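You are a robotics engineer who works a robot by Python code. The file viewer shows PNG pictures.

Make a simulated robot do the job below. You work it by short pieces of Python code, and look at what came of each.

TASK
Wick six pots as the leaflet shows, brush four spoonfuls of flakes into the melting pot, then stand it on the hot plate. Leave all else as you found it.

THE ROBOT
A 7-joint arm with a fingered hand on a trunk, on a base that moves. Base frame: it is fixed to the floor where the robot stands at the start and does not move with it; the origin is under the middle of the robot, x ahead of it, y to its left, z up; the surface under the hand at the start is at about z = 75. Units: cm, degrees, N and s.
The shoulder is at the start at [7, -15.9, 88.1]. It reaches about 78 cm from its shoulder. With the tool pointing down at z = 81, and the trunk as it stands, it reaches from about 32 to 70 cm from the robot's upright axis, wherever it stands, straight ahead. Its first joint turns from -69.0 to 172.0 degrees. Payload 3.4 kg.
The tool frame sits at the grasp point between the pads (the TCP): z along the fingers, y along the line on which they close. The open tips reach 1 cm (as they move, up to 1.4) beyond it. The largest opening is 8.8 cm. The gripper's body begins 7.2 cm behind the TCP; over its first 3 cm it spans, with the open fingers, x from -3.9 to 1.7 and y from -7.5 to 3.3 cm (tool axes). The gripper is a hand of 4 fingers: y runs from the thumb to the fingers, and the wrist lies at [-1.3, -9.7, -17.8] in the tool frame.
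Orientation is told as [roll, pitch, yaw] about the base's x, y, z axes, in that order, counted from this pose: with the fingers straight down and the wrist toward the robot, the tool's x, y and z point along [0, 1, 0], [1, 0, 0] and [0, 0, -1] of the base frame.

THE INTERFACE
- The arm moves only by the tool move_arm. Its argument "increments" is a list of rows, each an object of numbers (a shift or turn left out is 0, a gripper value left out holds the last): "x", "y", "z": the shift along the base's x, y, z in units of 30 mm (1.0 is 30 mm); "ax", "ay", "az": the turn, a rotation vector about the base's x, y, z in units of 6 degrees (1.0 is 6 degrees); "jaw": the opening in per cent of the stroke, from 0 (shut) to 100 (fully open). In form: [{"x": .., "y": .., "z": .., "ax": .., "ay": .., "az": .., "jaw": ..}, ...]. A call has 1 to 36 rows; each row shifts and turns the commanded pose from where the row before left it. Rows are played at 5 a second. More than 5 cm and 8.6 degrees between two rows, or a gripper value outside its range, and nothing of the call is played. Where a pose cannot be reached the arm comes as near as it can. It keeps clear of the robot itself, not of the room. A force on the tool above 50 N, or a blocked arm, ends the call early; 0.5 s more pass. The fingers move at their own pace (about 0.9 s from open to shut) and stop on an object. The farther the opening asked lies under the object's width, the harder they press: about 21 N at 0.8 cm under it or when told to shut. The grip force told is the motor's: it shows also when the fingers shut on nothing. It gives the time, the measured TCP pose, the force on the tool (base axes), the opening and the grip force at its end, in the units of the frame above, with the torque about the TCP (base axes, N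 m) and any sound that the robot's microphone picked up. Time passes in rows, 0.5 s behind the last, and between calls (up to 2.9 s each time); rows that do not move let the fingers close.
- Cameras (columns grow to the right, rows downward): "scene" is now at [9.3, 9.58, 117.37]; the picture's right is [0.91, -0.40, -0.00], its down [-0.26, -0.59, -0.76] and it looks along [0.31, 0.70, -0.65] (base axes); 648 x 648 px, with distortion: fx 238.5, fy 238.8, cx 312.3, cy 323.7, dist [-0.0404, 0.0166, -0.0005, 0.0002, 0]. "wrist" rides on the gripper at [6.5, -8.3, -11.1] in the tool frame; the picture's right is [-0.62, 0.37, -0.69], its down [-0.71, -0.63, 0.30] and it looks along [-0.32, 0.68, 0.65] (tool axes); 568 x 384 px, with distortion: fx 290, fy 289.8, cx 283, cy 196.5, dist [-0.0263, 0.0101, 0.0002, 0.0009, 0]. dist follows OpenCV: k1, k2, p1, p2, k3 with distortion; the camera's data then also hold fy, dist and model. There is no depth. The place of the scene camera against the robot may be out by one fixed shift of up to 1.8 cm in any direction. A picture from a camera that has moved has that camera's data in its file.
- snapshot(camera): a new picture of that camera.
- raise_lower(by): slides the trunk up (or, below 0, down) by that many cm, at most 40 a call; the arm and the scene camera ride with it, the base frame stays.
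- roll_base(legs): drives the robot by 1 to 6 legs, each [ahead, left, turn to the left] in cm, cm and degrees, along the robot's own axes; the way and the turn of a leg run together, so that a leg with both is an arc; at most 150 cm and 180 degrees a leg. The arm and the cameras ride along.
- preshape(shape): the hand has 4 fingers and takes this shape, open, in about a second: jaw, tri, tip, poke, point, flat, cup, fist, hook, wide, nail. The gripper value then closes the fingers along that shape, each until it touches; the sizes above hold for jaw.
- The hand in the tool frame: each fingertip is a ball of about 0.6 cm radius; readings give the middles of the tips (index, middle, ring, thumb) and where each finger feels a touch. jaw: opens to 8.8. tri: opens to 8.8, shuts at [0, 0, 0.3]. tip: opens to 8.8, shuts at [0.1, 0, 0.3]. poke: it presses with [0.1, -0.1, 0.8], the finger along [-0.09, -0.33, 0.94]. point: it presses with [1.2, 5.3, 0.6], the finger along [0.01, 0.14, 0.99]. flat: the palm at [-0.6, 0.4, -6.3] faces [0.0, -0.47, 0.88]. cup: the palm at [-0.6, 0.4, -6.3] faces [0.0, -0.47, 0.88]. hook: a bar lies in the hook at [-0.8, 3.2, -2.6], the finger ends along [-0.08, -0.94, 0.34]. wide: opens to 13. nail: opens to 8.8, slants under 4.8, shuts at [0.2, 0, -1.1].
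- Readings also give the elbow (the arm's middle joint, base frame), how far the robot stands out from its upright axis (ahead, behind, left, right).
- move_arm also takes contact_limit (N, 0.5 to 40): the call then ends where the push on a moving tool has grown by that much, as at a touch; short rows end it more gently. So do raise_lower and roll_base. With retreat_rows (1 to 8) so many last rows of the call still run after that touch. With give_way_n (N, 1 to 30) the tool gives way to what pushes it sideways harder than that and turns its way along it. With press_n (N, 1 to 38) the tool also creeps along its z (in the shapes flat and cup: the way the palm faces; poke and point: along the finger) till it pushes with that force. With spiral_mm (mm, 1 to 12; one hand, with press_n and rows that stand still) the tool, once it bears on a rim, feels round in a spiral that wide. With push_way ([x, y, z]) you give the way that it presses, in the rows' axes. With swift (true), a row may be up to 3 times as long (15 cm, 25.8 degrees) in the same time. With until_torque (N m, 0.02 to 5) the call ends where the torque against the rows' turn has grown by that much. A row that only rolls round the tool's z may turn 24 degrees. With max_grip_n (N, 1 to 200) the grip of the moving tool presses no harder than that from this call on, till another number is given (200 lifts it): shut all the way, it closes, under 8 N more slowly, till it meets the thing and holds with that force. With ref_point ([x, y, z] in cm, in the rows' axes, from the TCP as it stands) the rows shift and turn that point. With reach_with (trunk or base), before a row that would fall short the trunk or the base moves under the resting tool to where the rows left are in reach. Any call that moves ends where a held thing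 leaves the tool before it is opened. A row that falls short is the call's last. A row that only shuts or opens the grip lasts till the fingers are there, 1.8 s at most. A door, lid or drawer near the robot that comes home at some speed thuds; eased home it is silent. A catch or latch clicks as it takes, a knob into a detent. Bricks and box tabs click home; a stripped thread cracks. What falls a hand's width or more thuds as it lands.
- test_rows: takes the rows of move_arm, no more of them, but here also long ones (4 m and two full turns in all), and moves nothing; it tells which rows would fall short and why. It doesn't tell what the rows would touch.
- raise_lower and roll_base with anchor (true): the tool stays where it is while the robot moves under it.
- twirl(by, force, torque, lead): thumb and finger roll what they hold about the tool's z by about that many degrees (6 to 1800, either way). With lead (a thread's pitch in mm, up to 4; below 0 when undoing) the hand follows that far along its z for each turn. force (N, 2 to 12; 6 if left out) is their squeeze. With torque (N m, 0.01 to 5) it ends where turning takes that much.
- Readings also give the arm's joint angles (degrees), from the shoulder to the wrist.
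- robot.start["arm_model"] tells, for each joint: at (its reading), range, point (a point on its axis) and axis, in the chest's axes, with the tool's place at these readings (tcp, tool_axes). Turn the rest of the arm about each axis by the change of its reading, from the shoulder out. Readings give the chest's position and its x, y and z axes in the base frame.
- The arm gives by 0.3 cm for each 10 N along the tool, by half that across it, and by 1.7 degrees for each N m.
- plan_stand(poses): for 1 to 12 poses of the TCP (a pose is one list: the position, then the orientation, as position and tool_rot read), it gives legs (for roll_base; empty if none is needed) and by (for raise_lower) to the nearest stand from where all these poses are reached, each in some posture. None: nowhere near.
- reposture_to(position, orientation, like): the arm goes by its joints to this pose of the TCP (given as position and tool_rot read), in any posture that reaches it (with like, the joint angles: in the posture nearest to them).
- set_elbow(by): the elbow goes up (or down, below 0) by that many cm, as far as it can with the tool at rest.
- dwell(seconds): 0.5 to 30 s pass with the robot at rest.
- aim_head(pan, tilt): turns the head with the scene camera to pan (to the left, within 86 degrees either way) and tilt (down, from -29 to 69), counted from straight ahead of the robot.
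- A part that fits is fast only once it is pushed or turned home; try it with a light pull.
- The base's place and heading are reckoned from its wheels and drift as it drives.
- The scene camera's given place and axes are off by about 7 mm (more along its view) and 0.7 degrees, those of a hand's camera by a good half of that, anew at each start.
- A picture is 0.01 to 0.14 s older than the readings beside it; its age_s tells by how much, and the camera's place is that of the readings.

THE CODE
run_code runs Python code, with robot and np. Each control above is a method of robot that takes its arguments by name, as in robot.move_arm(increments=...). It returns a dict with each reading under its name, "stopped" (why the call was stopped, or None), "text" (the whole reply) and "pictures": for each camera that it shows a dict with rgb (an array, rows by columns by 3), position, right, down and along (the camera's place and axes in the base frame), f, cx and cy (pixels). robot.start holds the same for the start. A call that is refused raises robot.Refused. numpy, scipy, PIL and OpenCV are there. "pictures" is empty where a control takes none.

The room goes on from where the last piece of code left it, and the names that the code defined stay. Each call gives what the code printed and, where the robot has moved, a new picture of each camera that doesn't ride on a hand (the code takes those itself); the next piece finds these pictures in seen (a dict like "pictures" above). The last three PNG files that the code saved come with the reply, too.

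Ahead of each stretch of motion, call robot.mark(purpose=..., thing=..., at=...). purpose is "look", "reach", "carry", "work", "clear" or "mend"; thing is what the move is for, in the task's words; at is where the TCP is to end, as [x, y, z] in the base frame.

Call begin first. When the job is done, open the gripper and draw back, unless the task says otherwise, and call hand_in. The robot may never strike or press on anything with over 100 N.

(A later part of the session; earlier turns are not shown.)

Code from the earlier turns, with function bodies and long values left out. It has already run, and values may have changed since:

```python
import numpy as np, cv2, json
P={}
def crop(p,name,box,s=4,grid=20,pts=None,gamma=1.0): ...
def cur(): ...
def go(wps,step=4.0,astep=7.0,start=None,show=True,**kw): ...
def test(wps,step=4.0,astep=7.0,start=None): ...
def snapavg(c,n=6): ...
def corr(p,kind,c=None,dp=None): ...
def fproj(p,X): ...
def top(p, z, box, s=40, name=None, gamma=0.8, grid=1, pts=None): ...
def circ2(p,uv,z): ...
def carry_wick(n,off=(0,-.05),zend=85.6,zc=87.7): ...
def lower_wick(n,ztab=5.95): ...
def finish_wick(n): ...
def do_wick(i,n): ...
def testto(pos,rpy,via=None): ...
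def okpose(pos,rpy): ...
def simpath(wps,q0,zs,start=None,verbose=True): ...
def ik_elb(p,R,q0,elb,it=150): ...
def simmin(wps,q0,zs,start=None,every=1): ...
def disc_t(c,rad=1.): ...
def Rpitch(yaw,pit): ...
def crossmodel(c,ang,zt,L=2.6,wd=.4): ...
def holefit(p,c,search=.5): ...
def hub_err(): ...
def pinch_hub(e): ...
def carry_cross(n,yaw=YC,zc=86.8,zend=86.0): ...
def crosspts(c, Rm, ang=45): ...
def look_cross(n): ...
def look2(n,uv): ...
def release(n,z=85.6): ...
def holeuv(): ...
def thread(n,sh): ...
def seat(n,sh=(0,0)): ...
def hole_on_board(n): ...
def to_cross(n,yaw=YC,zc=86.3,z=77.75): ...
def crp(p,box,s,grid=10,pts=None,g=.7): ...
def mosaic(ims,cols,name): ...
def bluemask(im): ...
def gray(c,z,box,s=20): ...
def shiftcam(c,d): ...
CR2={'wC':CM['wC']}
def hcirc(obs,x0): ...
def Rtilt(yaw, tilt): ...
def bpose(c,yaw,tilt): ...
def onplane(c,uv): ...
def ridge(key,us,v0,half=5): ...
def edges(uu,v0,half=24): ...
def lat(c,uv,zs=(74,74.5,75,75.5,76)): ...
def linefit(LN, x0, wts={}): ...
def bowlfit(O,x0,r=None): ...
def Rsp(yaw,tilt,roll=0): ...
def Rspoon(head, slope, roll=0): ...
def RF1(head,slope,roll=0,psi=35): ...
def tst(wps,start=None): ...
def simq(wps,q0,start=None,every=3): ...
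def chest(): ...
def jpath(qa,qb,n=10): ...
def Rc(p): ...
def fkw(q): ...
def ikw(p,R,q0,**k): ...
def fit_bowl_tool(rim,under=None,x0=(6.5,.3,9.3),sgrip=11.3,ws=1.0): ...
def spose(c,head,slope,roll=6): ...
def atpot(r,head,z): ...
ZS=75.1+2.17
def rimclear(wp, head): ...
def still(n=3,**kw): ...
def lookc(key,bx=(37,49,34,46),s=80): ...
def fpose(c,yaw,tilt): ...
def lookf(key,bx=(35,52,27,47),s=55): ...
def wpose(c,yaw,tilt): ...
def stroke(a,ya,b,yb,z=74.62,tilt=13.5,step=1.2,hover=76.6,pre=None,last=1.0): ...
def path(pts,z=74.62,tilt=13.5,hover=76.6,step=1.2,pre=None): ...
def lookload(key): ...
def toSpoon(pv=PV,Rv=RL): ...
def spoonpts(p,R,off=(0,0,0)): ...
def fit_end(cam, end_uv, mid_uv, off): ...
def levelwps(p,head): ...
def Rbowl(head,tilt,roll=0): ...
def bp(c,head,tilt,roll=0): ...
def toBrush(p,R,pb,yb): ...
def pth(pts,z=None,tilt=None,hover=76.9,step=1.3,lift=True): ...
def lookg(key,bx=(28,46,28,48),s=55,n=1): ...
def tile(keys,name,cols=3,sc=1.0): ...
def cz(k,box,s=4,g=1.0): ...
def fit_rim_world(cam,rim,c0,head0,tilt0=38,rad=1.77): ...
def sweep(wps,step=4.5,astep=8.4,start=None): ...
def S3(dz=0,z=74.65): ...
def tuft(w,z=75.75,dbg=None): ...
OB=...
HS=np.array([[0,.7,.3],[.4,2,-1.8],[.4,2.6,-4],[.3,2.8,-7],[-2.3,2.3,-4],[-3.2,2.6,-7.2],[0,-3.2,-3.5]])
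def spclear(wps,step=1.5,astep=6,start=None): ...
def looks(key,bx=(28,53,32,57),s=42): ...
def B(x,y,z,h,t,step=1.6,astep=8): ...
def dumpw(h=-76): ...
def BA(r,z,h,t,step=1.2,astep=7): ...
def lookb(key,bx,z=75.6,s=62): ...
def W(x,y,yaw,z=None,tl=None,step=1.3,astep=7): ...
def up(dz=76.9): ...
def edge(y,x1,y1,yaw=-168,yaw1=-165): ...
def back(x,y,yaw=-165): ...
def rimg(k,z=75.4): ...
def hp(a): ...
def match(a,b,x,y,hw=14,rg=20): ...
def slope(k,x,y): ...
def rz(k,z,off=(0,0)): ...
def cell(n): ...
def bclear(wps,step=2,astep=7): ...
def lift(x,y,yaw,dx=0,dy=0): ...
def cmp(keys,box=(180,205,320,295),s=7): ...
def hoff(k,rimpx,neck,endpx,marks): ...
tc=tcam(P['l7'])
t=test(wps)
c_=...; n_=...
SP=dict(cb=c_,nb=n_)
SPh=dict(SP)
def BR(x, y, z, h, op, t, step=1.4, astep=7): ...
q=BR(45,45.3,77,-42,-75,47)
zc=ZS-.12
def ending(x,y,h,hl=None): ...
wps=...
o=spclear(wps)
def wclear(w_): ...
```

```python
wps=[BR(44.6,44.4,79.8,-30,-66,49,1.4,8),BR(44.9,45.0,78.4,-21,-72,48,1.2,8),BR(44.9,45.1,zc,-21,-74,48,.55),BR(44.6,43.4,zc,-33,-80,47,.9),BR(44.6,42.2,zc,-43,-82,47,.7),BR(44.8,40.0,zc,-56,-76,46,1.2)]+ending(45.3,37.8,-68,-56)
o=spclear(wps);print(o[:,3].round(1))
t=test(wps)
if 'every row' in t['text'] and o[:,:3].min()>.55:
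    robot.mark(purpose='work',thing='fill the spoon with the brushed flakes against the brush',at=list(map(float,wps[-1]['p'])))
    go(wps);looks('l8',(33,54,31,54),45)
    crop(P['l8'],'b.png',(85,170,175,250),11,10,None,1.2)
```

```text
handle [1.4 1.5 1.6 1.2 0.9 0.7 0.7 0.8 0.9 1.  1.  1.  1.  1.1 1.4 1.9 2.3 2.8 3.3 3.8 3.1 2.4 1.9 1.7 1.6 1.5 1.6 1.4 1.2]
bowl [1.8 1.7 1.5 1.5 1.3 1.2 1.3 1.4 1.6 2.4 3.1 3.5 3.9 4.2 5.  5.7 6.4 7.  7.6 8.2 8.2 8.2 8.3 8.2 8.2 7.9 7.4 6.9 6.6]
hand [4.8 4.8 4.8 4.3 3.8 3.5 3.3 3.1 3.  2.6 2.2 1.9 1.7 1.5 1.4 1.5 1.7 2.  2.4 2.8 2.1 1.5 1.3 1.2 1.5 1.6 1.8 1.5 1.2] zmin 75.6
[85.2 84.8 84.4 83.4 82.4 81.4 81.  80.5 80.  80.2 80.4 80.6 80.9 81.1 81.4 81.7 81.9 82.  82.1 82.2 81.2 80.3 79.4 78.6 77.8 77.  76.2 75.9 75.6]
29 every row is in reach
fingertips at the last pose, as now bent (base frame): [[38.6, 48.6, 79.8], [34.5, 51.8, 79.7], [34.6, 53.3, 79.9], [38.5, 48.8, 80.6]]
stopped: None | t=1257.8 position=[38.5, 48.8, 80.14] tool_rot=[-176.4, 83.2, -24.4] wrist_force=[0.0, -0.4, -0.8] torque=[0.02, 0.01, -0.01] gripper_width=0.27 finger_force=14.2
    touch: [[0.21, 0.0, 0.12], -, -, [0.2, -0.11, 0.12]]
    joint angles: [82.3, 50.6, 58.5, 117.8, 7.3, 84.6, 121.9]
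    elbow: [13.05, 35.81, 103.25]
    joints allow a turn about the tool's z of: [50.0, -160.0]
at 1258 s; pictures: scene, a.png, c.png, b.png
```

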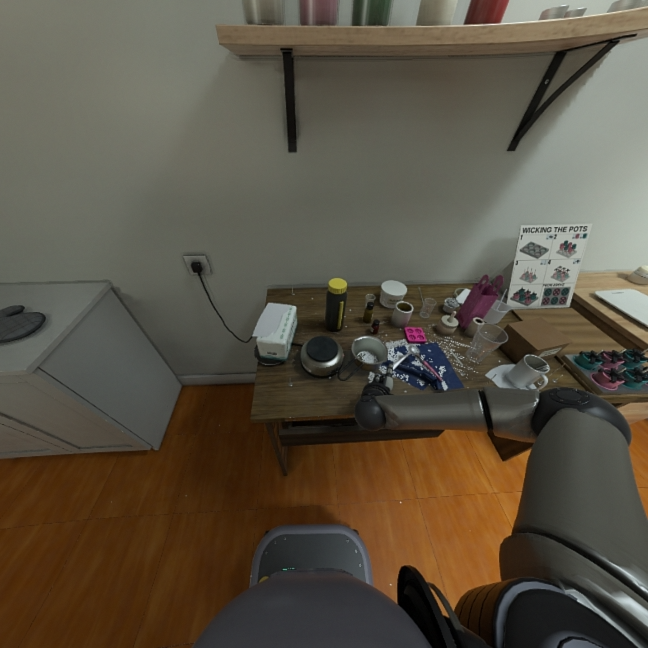

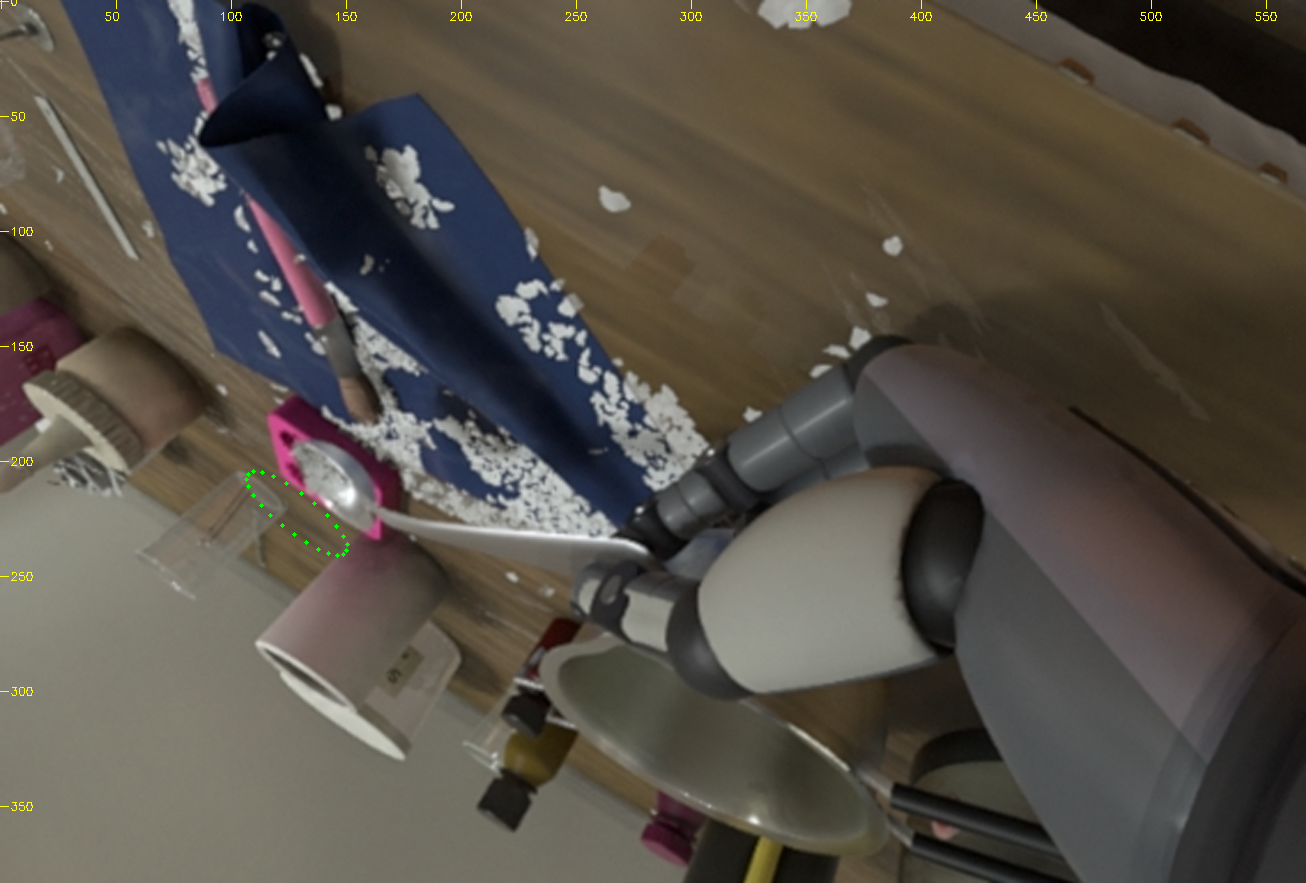

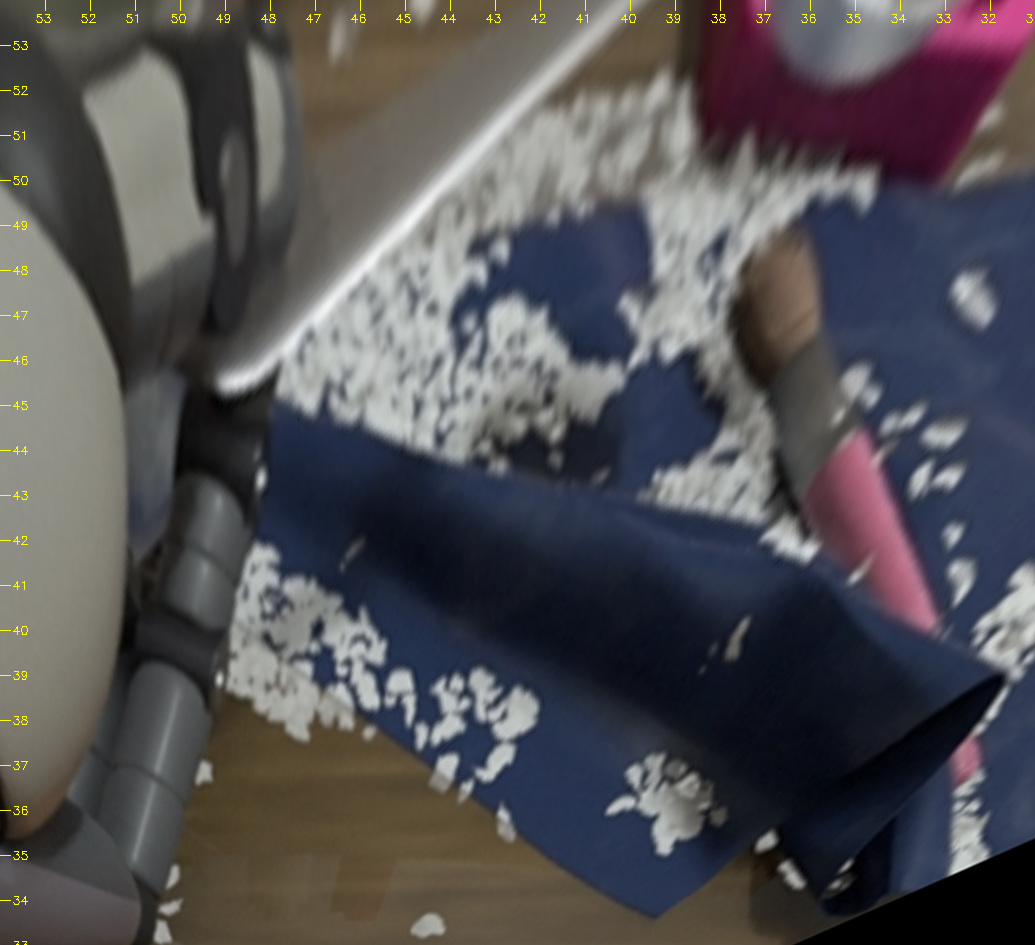

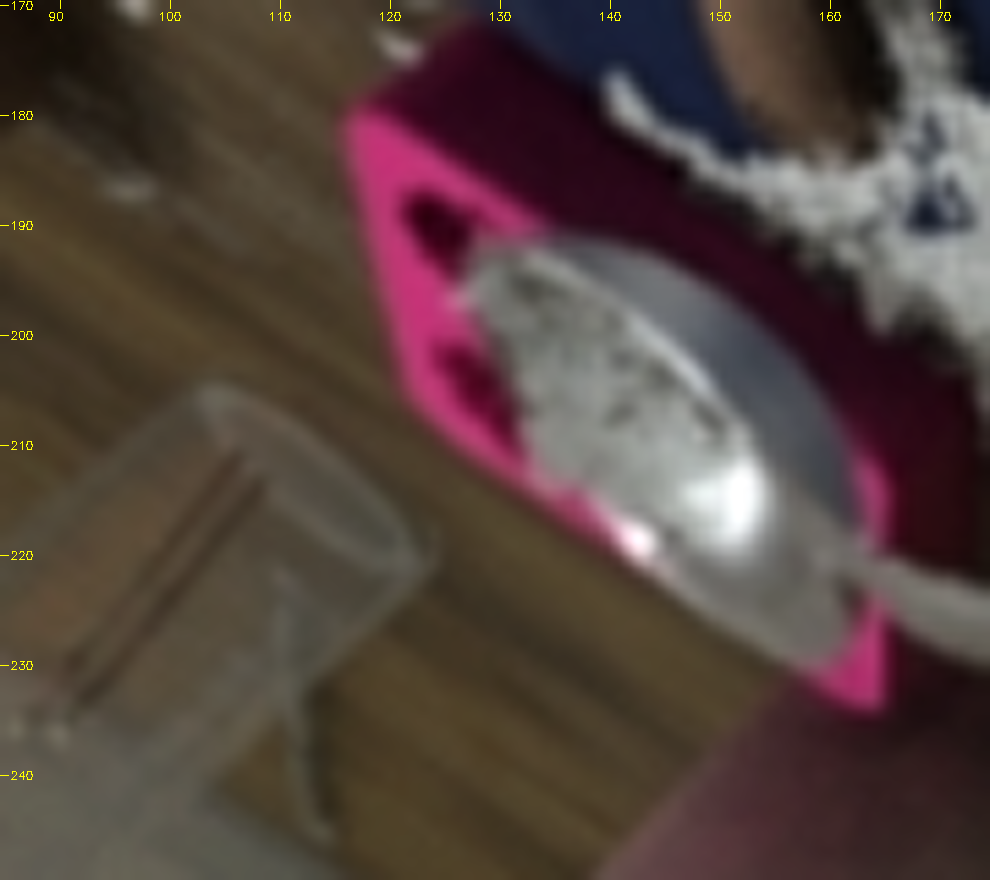

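```python
c_,n_=fit_bowl_tool([(127,195),(129,192.3),(134,192.7),(142,198),(149,205),(155,213),(160,221),(162,226.5),(159.5,230),(153,228.5),(143,220),(134,209),(129,201)],sgrip=10.65)
SP=dict(cb=c_,nb=n_);p,R=cur();print(p+R@c_,R@n_)
wps=[dict(p=list(p+[-.5,-.3,2.2]),R=R,step=1.5,astep=6),B(43.0,40.6,85.2,-57,3,2.0,5),B(42.7,44.5,87.6,-64,4,2.4,6),B(43.6,50.5,87.2,-70,7,2.2,6),B(44.6,53.6,86.2,-72,15,1.6,6),B(44.8,54.2,83.4,-72,36,1.5,7),B(44.8,54.4,81.3,-72,60,1.5,8),B(44.8,54.5,80.8,-72,79,1.5,8)]
o=spclear(wps)
SP=SPh;o2=spclear(wps);SP=dict(cb=c_,nb=n_)
t=test(wps)
if 'every row' in t['text'] and min(o[:,:3].min(),o2[:,:3].min())>.55:
    robot.mark(purpose='carry',thing='make-up spoonful of flakes into the melting pot',at=list(map(float,wps[-1]['p'])))
    r=go(wps)
    w=snapavg('wrist',1);P['d8']=w;CR2['d8']=corr(w,'w')
    crop(w,'b.png',(20,110,300,290),4.5,10,fproj(tc,spoonpts([0,0,0],np.eye(3))[:24]),1.0)
    s=snapavg('scene',1);P['d8s']=s;CR2['d8s']=corr(s,'s')
    top(CR2['d8s'],75.4,(27,54,26,58),34,'a.png',.8)
```

```text
centre [4.95 1.59 9.67] normal [ 0.12 -0.98  0.17] rms 0.32846520630173737 dist 10.718916732563084
[44.83 39.84 79.66] [-0.02 -0.14  0.99]
handle [1.5 2.3 2.9 3.6 3.9 4.6 5.4 5.3 5.2 5.4 5.2 5.1 5.1 4.8 4.4 4.  3.5 3.1 2.8 2.5 2.2 2.3 2.4 2.5]
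bowl [6.7 7.  6.7 6.6 5.8 5.4 5.2 4.4 3.9 3.8 4.1 4.3 4.8 4.6 4.1 3.5 2.9 2.3 2.  1.7 1.4 1.3 1.3 1.1]
hand [1.  1.6 2.2 3.  2.4 1.2 1.3 1.5 1.7 1.9 2.4 3.1 4.  5.1 5.6 6.1 6.5 6.9 7.5 8.  8.4 8.6 8.9 9.3] zmin 76.8
handle [1.5 2.3 3.  3.7 4.2 4.8 5.6 5.3 5.4 5.4 5.6 5.7 5.8 5.7 5.3 5.  4.6 4.2 3.9 3.6 3.4 3.5 3.6 3.7]
bowl [6.9 7.4 7.2 7.2 6.7 6.4 6.3 5.7 5.2 5.1 5.4 5.5 5.8 5.8 5.2 4.7 4.1 3.5 3.2 2.9 2.5 2.5 2.5 2.4]
hand [1.  1.6 2.2 3.  2.4 1.2 1.3 1.5 1.7 1.9 2.4 3.1 4.  5.1 5.6 6.1 6.5 6.9 7.5 8.  8.4 8.6 8.9 9.3] zmin 76.8
24 every row is in reach
fingertips at the last pose, as now bent (base frame): [[43.4, 58.4, 90.8], [41.5, 59.3, 95.5], [42.3, 59.9, 96.7], [43.7, 57.7, 91.2]]
stopped: None | t=1266.7 position=[43.64, 58.42, 91.17] tool_rot=[-26.6, 22.9, 110.1] wrist_force=[-0.5, 0.2, 0.1] torque=[0.02, 0.0, -0.01] gripper_width=0.39 finger_force=14.5
    touch: [[0.18, 0.15, 0.14], -, -, [0.14, -0.08, 0.04]]
    joint angles: [84.6, 48.4, 103.1, 91.7, 94.1, 73.3, 97.5]
    elbow: [14.39, 36.59, 105.72]
    joints allow a turn about the tool's z of: [60.0, -360.0]
at 1268 s; pictures: scene, b.png, a.png
```

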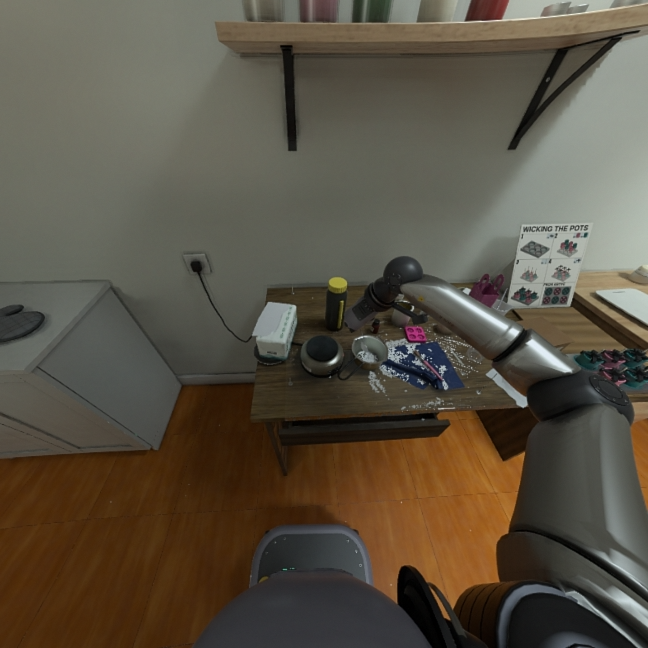

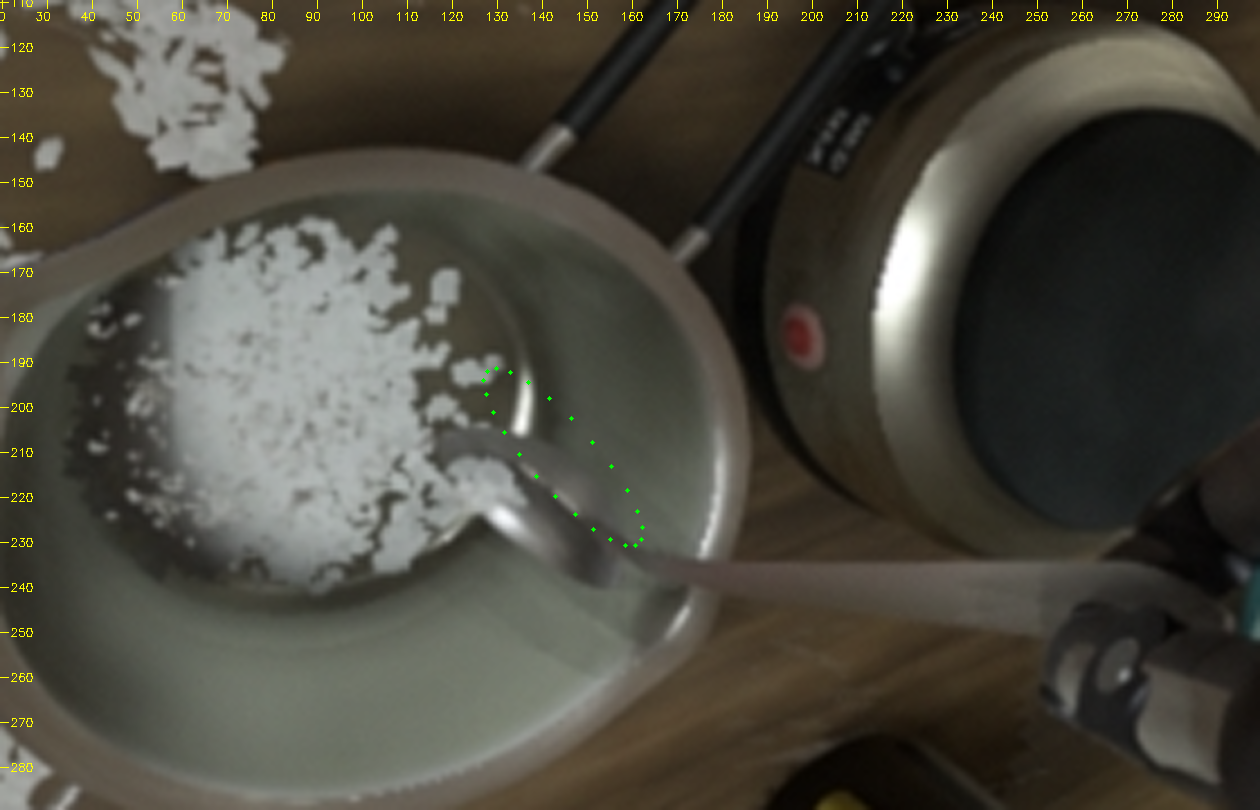

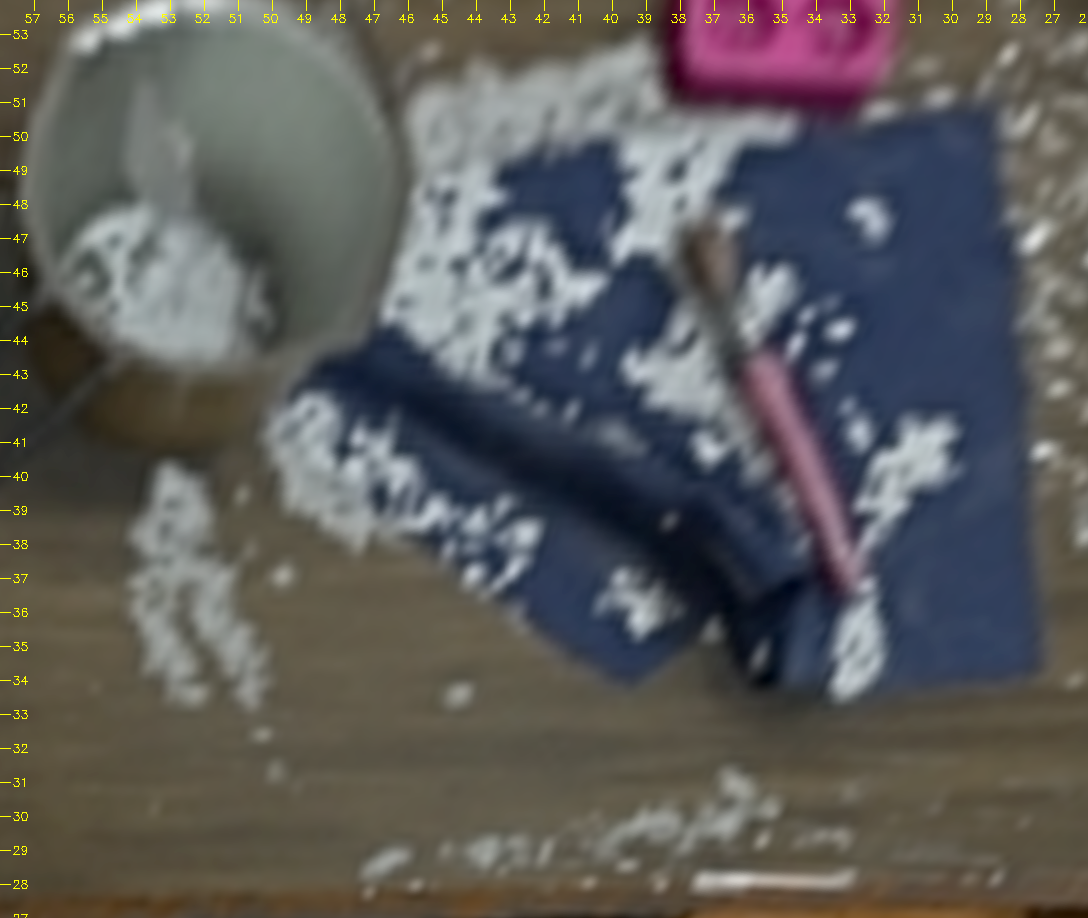

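```python
SP=dict(cb=np.array([4.8,.55,9.8]),nb=np.array([0.02,-1,.12]))
for (x,y,op) in [(46.0,45.8,-70),(46.2,45.2,-74),(46.5,44,-82),(46.6,42.5,-90),(46.5,41,-90),(46.3,38.6,-78)]:
    print((x,y),[(h,)+tuple(float(v) for v in wclear(BR(x,y,zc,h,op,48))) for h in (-8,-14,-20,-26,-34,-42,-50)])
wps=[B(44.8,54,85,-66,80,2,8),B(45.2,49.5,85.2,-48,60,2.2,8),BR(46.0,45.2,82.6,-24,-62,52,2,8),BR(46.1,45.4,79.6,-12,-70,50,1.6,8)]
o=spclear(wps);t=test(wps)
if 'every row' in t['text'] and o[:,:3].min()>.55:
    robot.mark(purpose='reach',thing='flakes in the valley of the mat',at=list(map(float,wps[-1]['p'])))
    go(wps);looks('m3',(38,54,33,52),56)
    crop(P['m3'],'b.png',(85,175,175,255),11,10,None,1.2)
```

```text
(46.0, 45.8) [(-8, 1.4, 3.2, 78.3), (-14, 0.6, 2.5, 79.3), (-20, -0.1, 1.9, 80.1), (-26, -0.0, 1.5, 80.7), (-34, 0.2, 1.3, 81.3), (-42, 0.1, 1.5, 81.8), (-50, -0.1, 1.7, 82.1)]
(46.2, 45.2) [(-8, 1.9, 3.3, 77.5), (-14, 1.1, 2.4, 78.6), (-20, 0.3, 1.8, 79.6), (-26, -0.2, 1.3, 80.3), (-34, 0.1, 1.0, 81.0), (-42, 0.4, 1.4, 81.5), (-50, 0.2, 1.5, 82.0)]
(46.5, 44) [(-8, 3.0, 3.9, 75.3), (-14, 2.2, 2.8, 77.0), (-20, 1.2, 1.8, 78.3), (-26, 0.2, 1.0, 79.3), (-34, -0.2, 0.5, 80.3), (-42, -0.2, 0.9, 81.0), (-50, 0.0, 1.0, 81.5)]
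(46.6, 42.5) [(-8, 4.5, 5.3, 72.8), (-14, 3.8, 3.9, 74.7), (-20, 2.6, 2.6, 76.4), (-26, 1.5, 1.3, 77.9), (-34, 0.3, 0.1, 79.3), (-42, 0.1, 0.5, 80.3), (-50, -0.1, 0.5, 81.0)]
(46.5, 41) [(-8, 6.0, 6.3, 72.8), (-14, 5.0, 4.8, 74.7), (-20, 3.8, 3.4, 76.4), (-26, 2.7, 2.2, 77.9), (-34, 1.6, 0.8, 79.3), (-42, 1.1, 0.5, 80.3), (-50, 1.0, 0.5, 81.0)]
(46.3, 38.6) [(-8, 7.8, 7.5, 76.4), (-14, 6.8, 6.3, 77.9), (-20, 6.0, 5.3, 79.0), (-26, 5.2, 4.4, 79.9), (-34, 4.3, 3.4, 80.7), (-42, 3.8, 2.6, 81.3), (-50, 3.5, 1.9, 81.8)]
handle [4.  5.  6.2 6.5 6.6 6.1 5.6 4.4 3.4 2.6 2.4 1.7 1.2 0.9 0.8]
bowl [2.1 2.8 3.6 4.4 4.1 3.3 2.7 1.6 0.7 0.3 0.7 0.4 0.3 0.5 0.8]
hand [10.7 12.2 13.6 13.  12.5 12.1 11.6 10.5  9.4  8.3  7.3  6.2  5.2  4.4  3.7] zmin 81.9
15 every row is in reach
fingertips at the last pose, as now bent (base frame): [[36.6, 48.7, 83.8], [31.7, 48.7, 85.6], [31.3, 49.5, 86.8], [36.6, 48.3, 84.5]]
at 1271 s; pictures: scene
```

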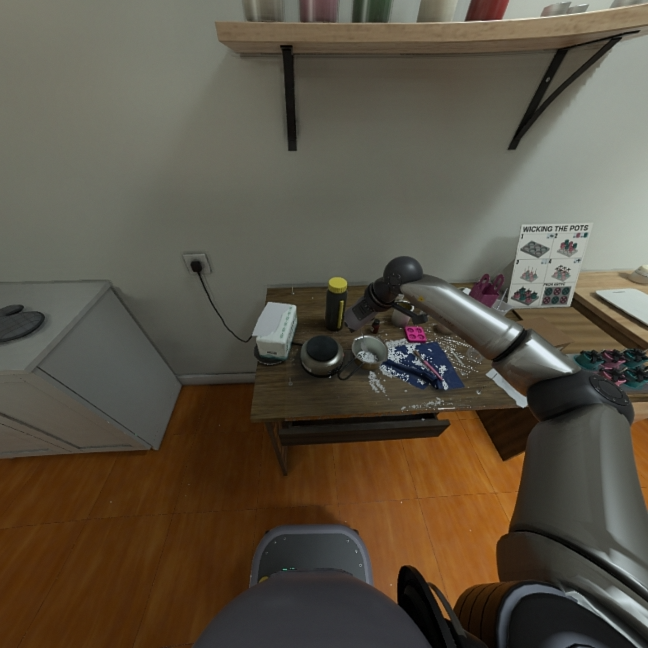

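```python
wps=[B(44.8,54,85,-66,80,2,8),B(45.2,48.5,85.4,-48,60,2.2,8),BR(45.9,44.2,83.2,-24,-62,52,2,8),BR(45.9,44.6,79.6,-13,-70,50,1.6,8)]
o=spclear(wps)
if o[:,:3].min()>.55:
    robot.mark(purpose='reach',thing='flakes in the valley of the mat',at=list(map(float,wps[-1]['p'])))
    go(wps);looks('m3',(38,54,33,52),56)
    crop(P['m3'],'b.png',(85,175,175,255),11,10,None,1.2)
```

```text
handle [4.  5.  6.2 6.7 6.6 5.9 5.4 4.5 3.7 3.4 3.5 2.7 2.1 1.8 1.6]
bowl [2.1 2.8 3.6 4.5 3.8 3.  2.6 1.7 1.3 1.3 1.9 1.4 1.2 1.2 1.5]
hand [10.7 12.2 13.6 13.1 12.7 12.2 11.8 10.8  9.8  8.9  8.   6.8  5.7  4.7  4. ] zmin 82.1
stopped: None | t=1274.5 position=[36.13, 48.02, 84.09] tool_rot=[-76.4, 43.2, 101.6] wrist_force=[-0.3, 0.0, -0.2] torque=[0.02, 0.02, 0.01] gripper_width=0.42 finger_force=14.1
    touch: [[0.2, 0.06, 0.19], -, -, [0.1, -0.08, 0.05]]
    joint angles: [64.4, 89.7, 90.9, 123.1, 70.0, 13.0, 64.4]
    elbow: [-3.52, 28.28, 105.7]
    joints allow a turn about the tool's z of: [0.0, -360.0]
at 1275 s; pictures: scene, a.png, c.png, b.png
```

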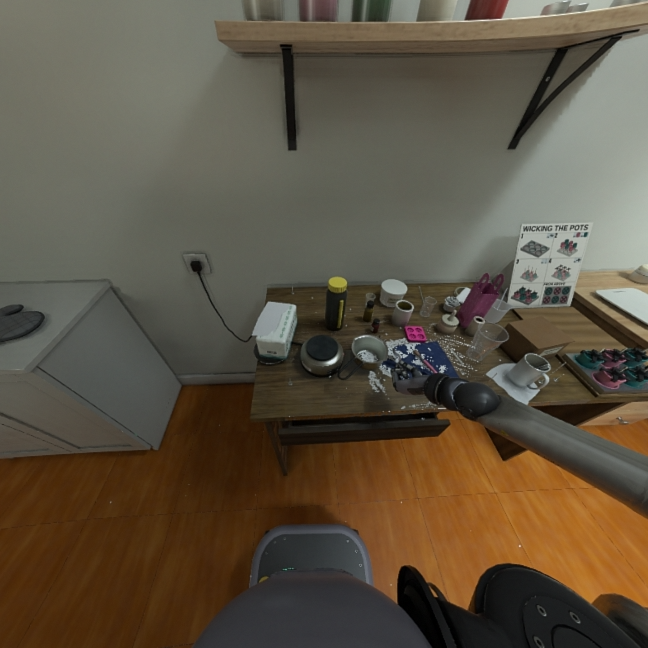

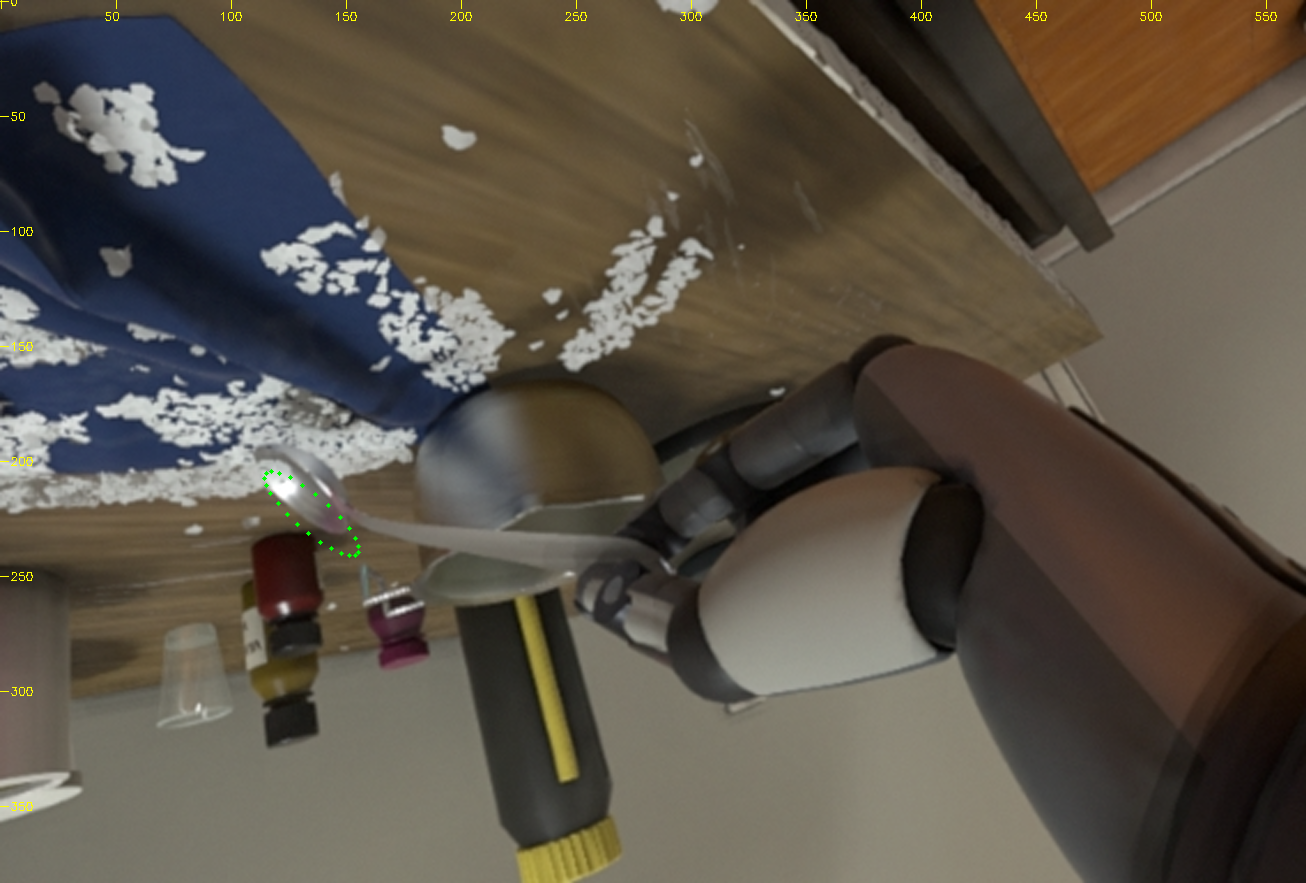

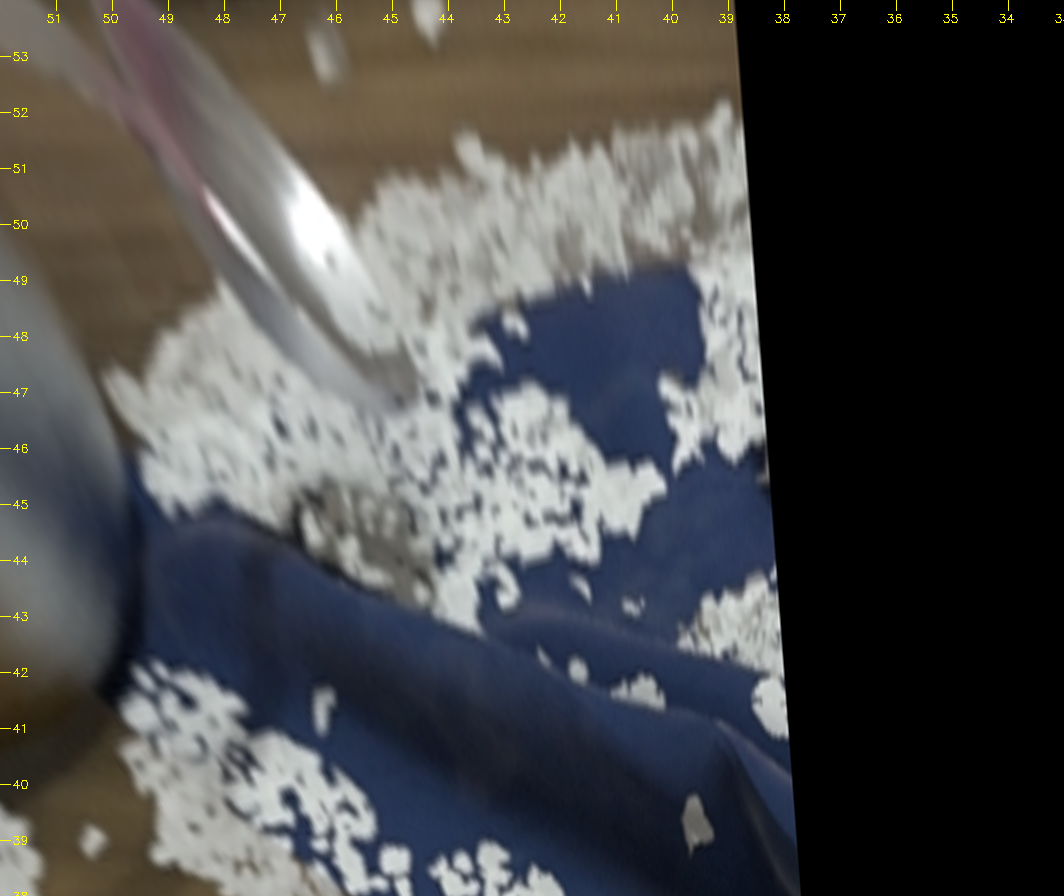

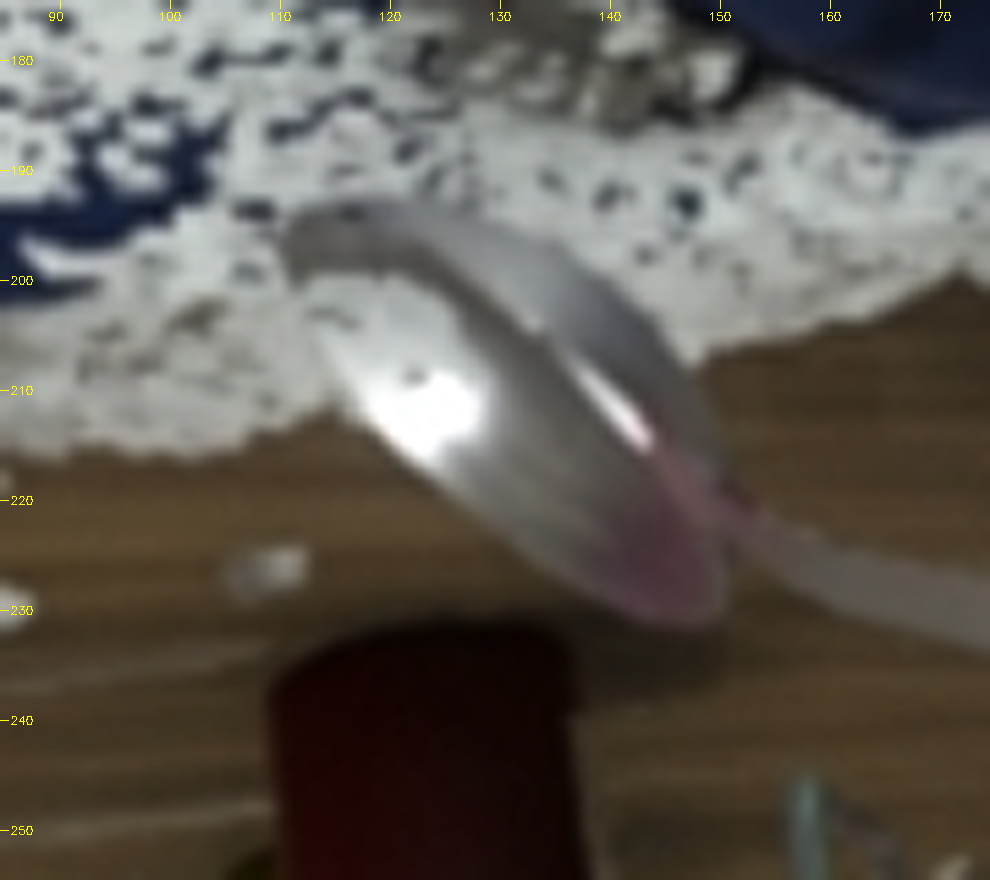

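```python
c_,n_=fit_bowl_tool([(110,196),(112,193.3),(118,194.3),(127,200),(137,208.5),(145,217),(150,225),(150,230),(146,231.7),(139,229.5),(128,222),(118,212.5),(112,203)],sgrip=10.65)
SP=dict(cb=c_,nb=n_);SPh=dict(SP);zc=ZS-.2
wps=[BR(45.8,45.5,78.3,-14,-68,49,1.2,8),BR(45.8,45.6,zc,-14,-70,48,.55),BR(45.8,44.2,zc,-22,-78,47,.8),BR(45.7,42.7,zc,-33,-83,47,.8),BR(45.7,41.2,zc,-45,-83,47,.8),BR(45.8,39.9,zc,-51,-78,46,1.3)]+ending(46.05,37.85,-72,-52)
o=spclear(wps);print(o[:,3].round(1))
t=test(wps)
if 'every row' in t['text'] and o[:,:3].min()>.45 and o[:,3].min()>75.3:
    robot.mark(purpose='work',thing='fill the spoon with the brushed flakes against the brush',at=list(map(float,wps[-1]['p'])))
    go(wps);looks('l9',(33,54,31,54),45)
    crop(P['l9'],'b.png',(85,170,175,250),11,10,None,1.2)
```

```text
centre [5.55 0.69 9.42] normal [ 0.04 -0.99  0.11] rms 0.27364298418648053 dist 10.697775334214917
handle [1.2 0.5 0.6 0.7 0.9 1.  1.1 1.  0.9 1.  1.1 1.4 1.8 2.2 2.9 3.6 2.9 2.3 1.9 1.7 1.8 1.7 1.7 1.4 1.2]
bowl [1.4 0.8 0.9 1.1 1.4 1.9 2.5 3.2 3.8 4.3 4.8 5.2 5.9 6.5 7.3 8.1 8.2 8.2 8.3 8.2 8.1 7.9 7.4 6.9 6.5]
hand [3.6 3.2 2.9 2.8 2.7 2.4 2.2 1.6 1.2 0.9 0.9 1.  1.2 1.4 1.8 2.3 1.9 1.5 1.3 1.4 1.7 1.8 1.9 1.5 1.2] zmin 75.4
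[81.4 80.9 80.3 79.7 79.1 79.  78.8 79.3 79.7 80.1 80.5 80.9 81.1 81.3 81.5 81.6 80.7 79.7 79.  78.3 77.5 76.7 75.9 75.6 75.4]
25 every row is in reach
fingertips at the last pose, as now bent (base frame): [[39.0, 48.2, 79.9], [34.6, 50.9, 79.6], [34.5, 52.4, 79.6], [38.9, 48.5, 80.7]]
stopped: None | t=1283.4 position=[38.84, 48.64, 80.18] tool_rot=[158.4, 81.2, -43.1] wrist_force=[-0.2, 0.6, 0.3] torque=[0.03, 0.06, 0.01] gripper_width=0.35 finger_force=14.0
    touch: [[0.19, 0.11, 0.18], -, -, [0.11, -0.11, 0.11]]
    joint angles: [51.4, 58.5, 93.3, 118.9, -5.6, 79.9, 98.5]
    elbow: [7.15, 33.62, 96.52]
    joints allow a turn about the tool's z of: [60.0, -60.0]
at 1284 s; pictures: scene, a.png, c.png, b.png
```

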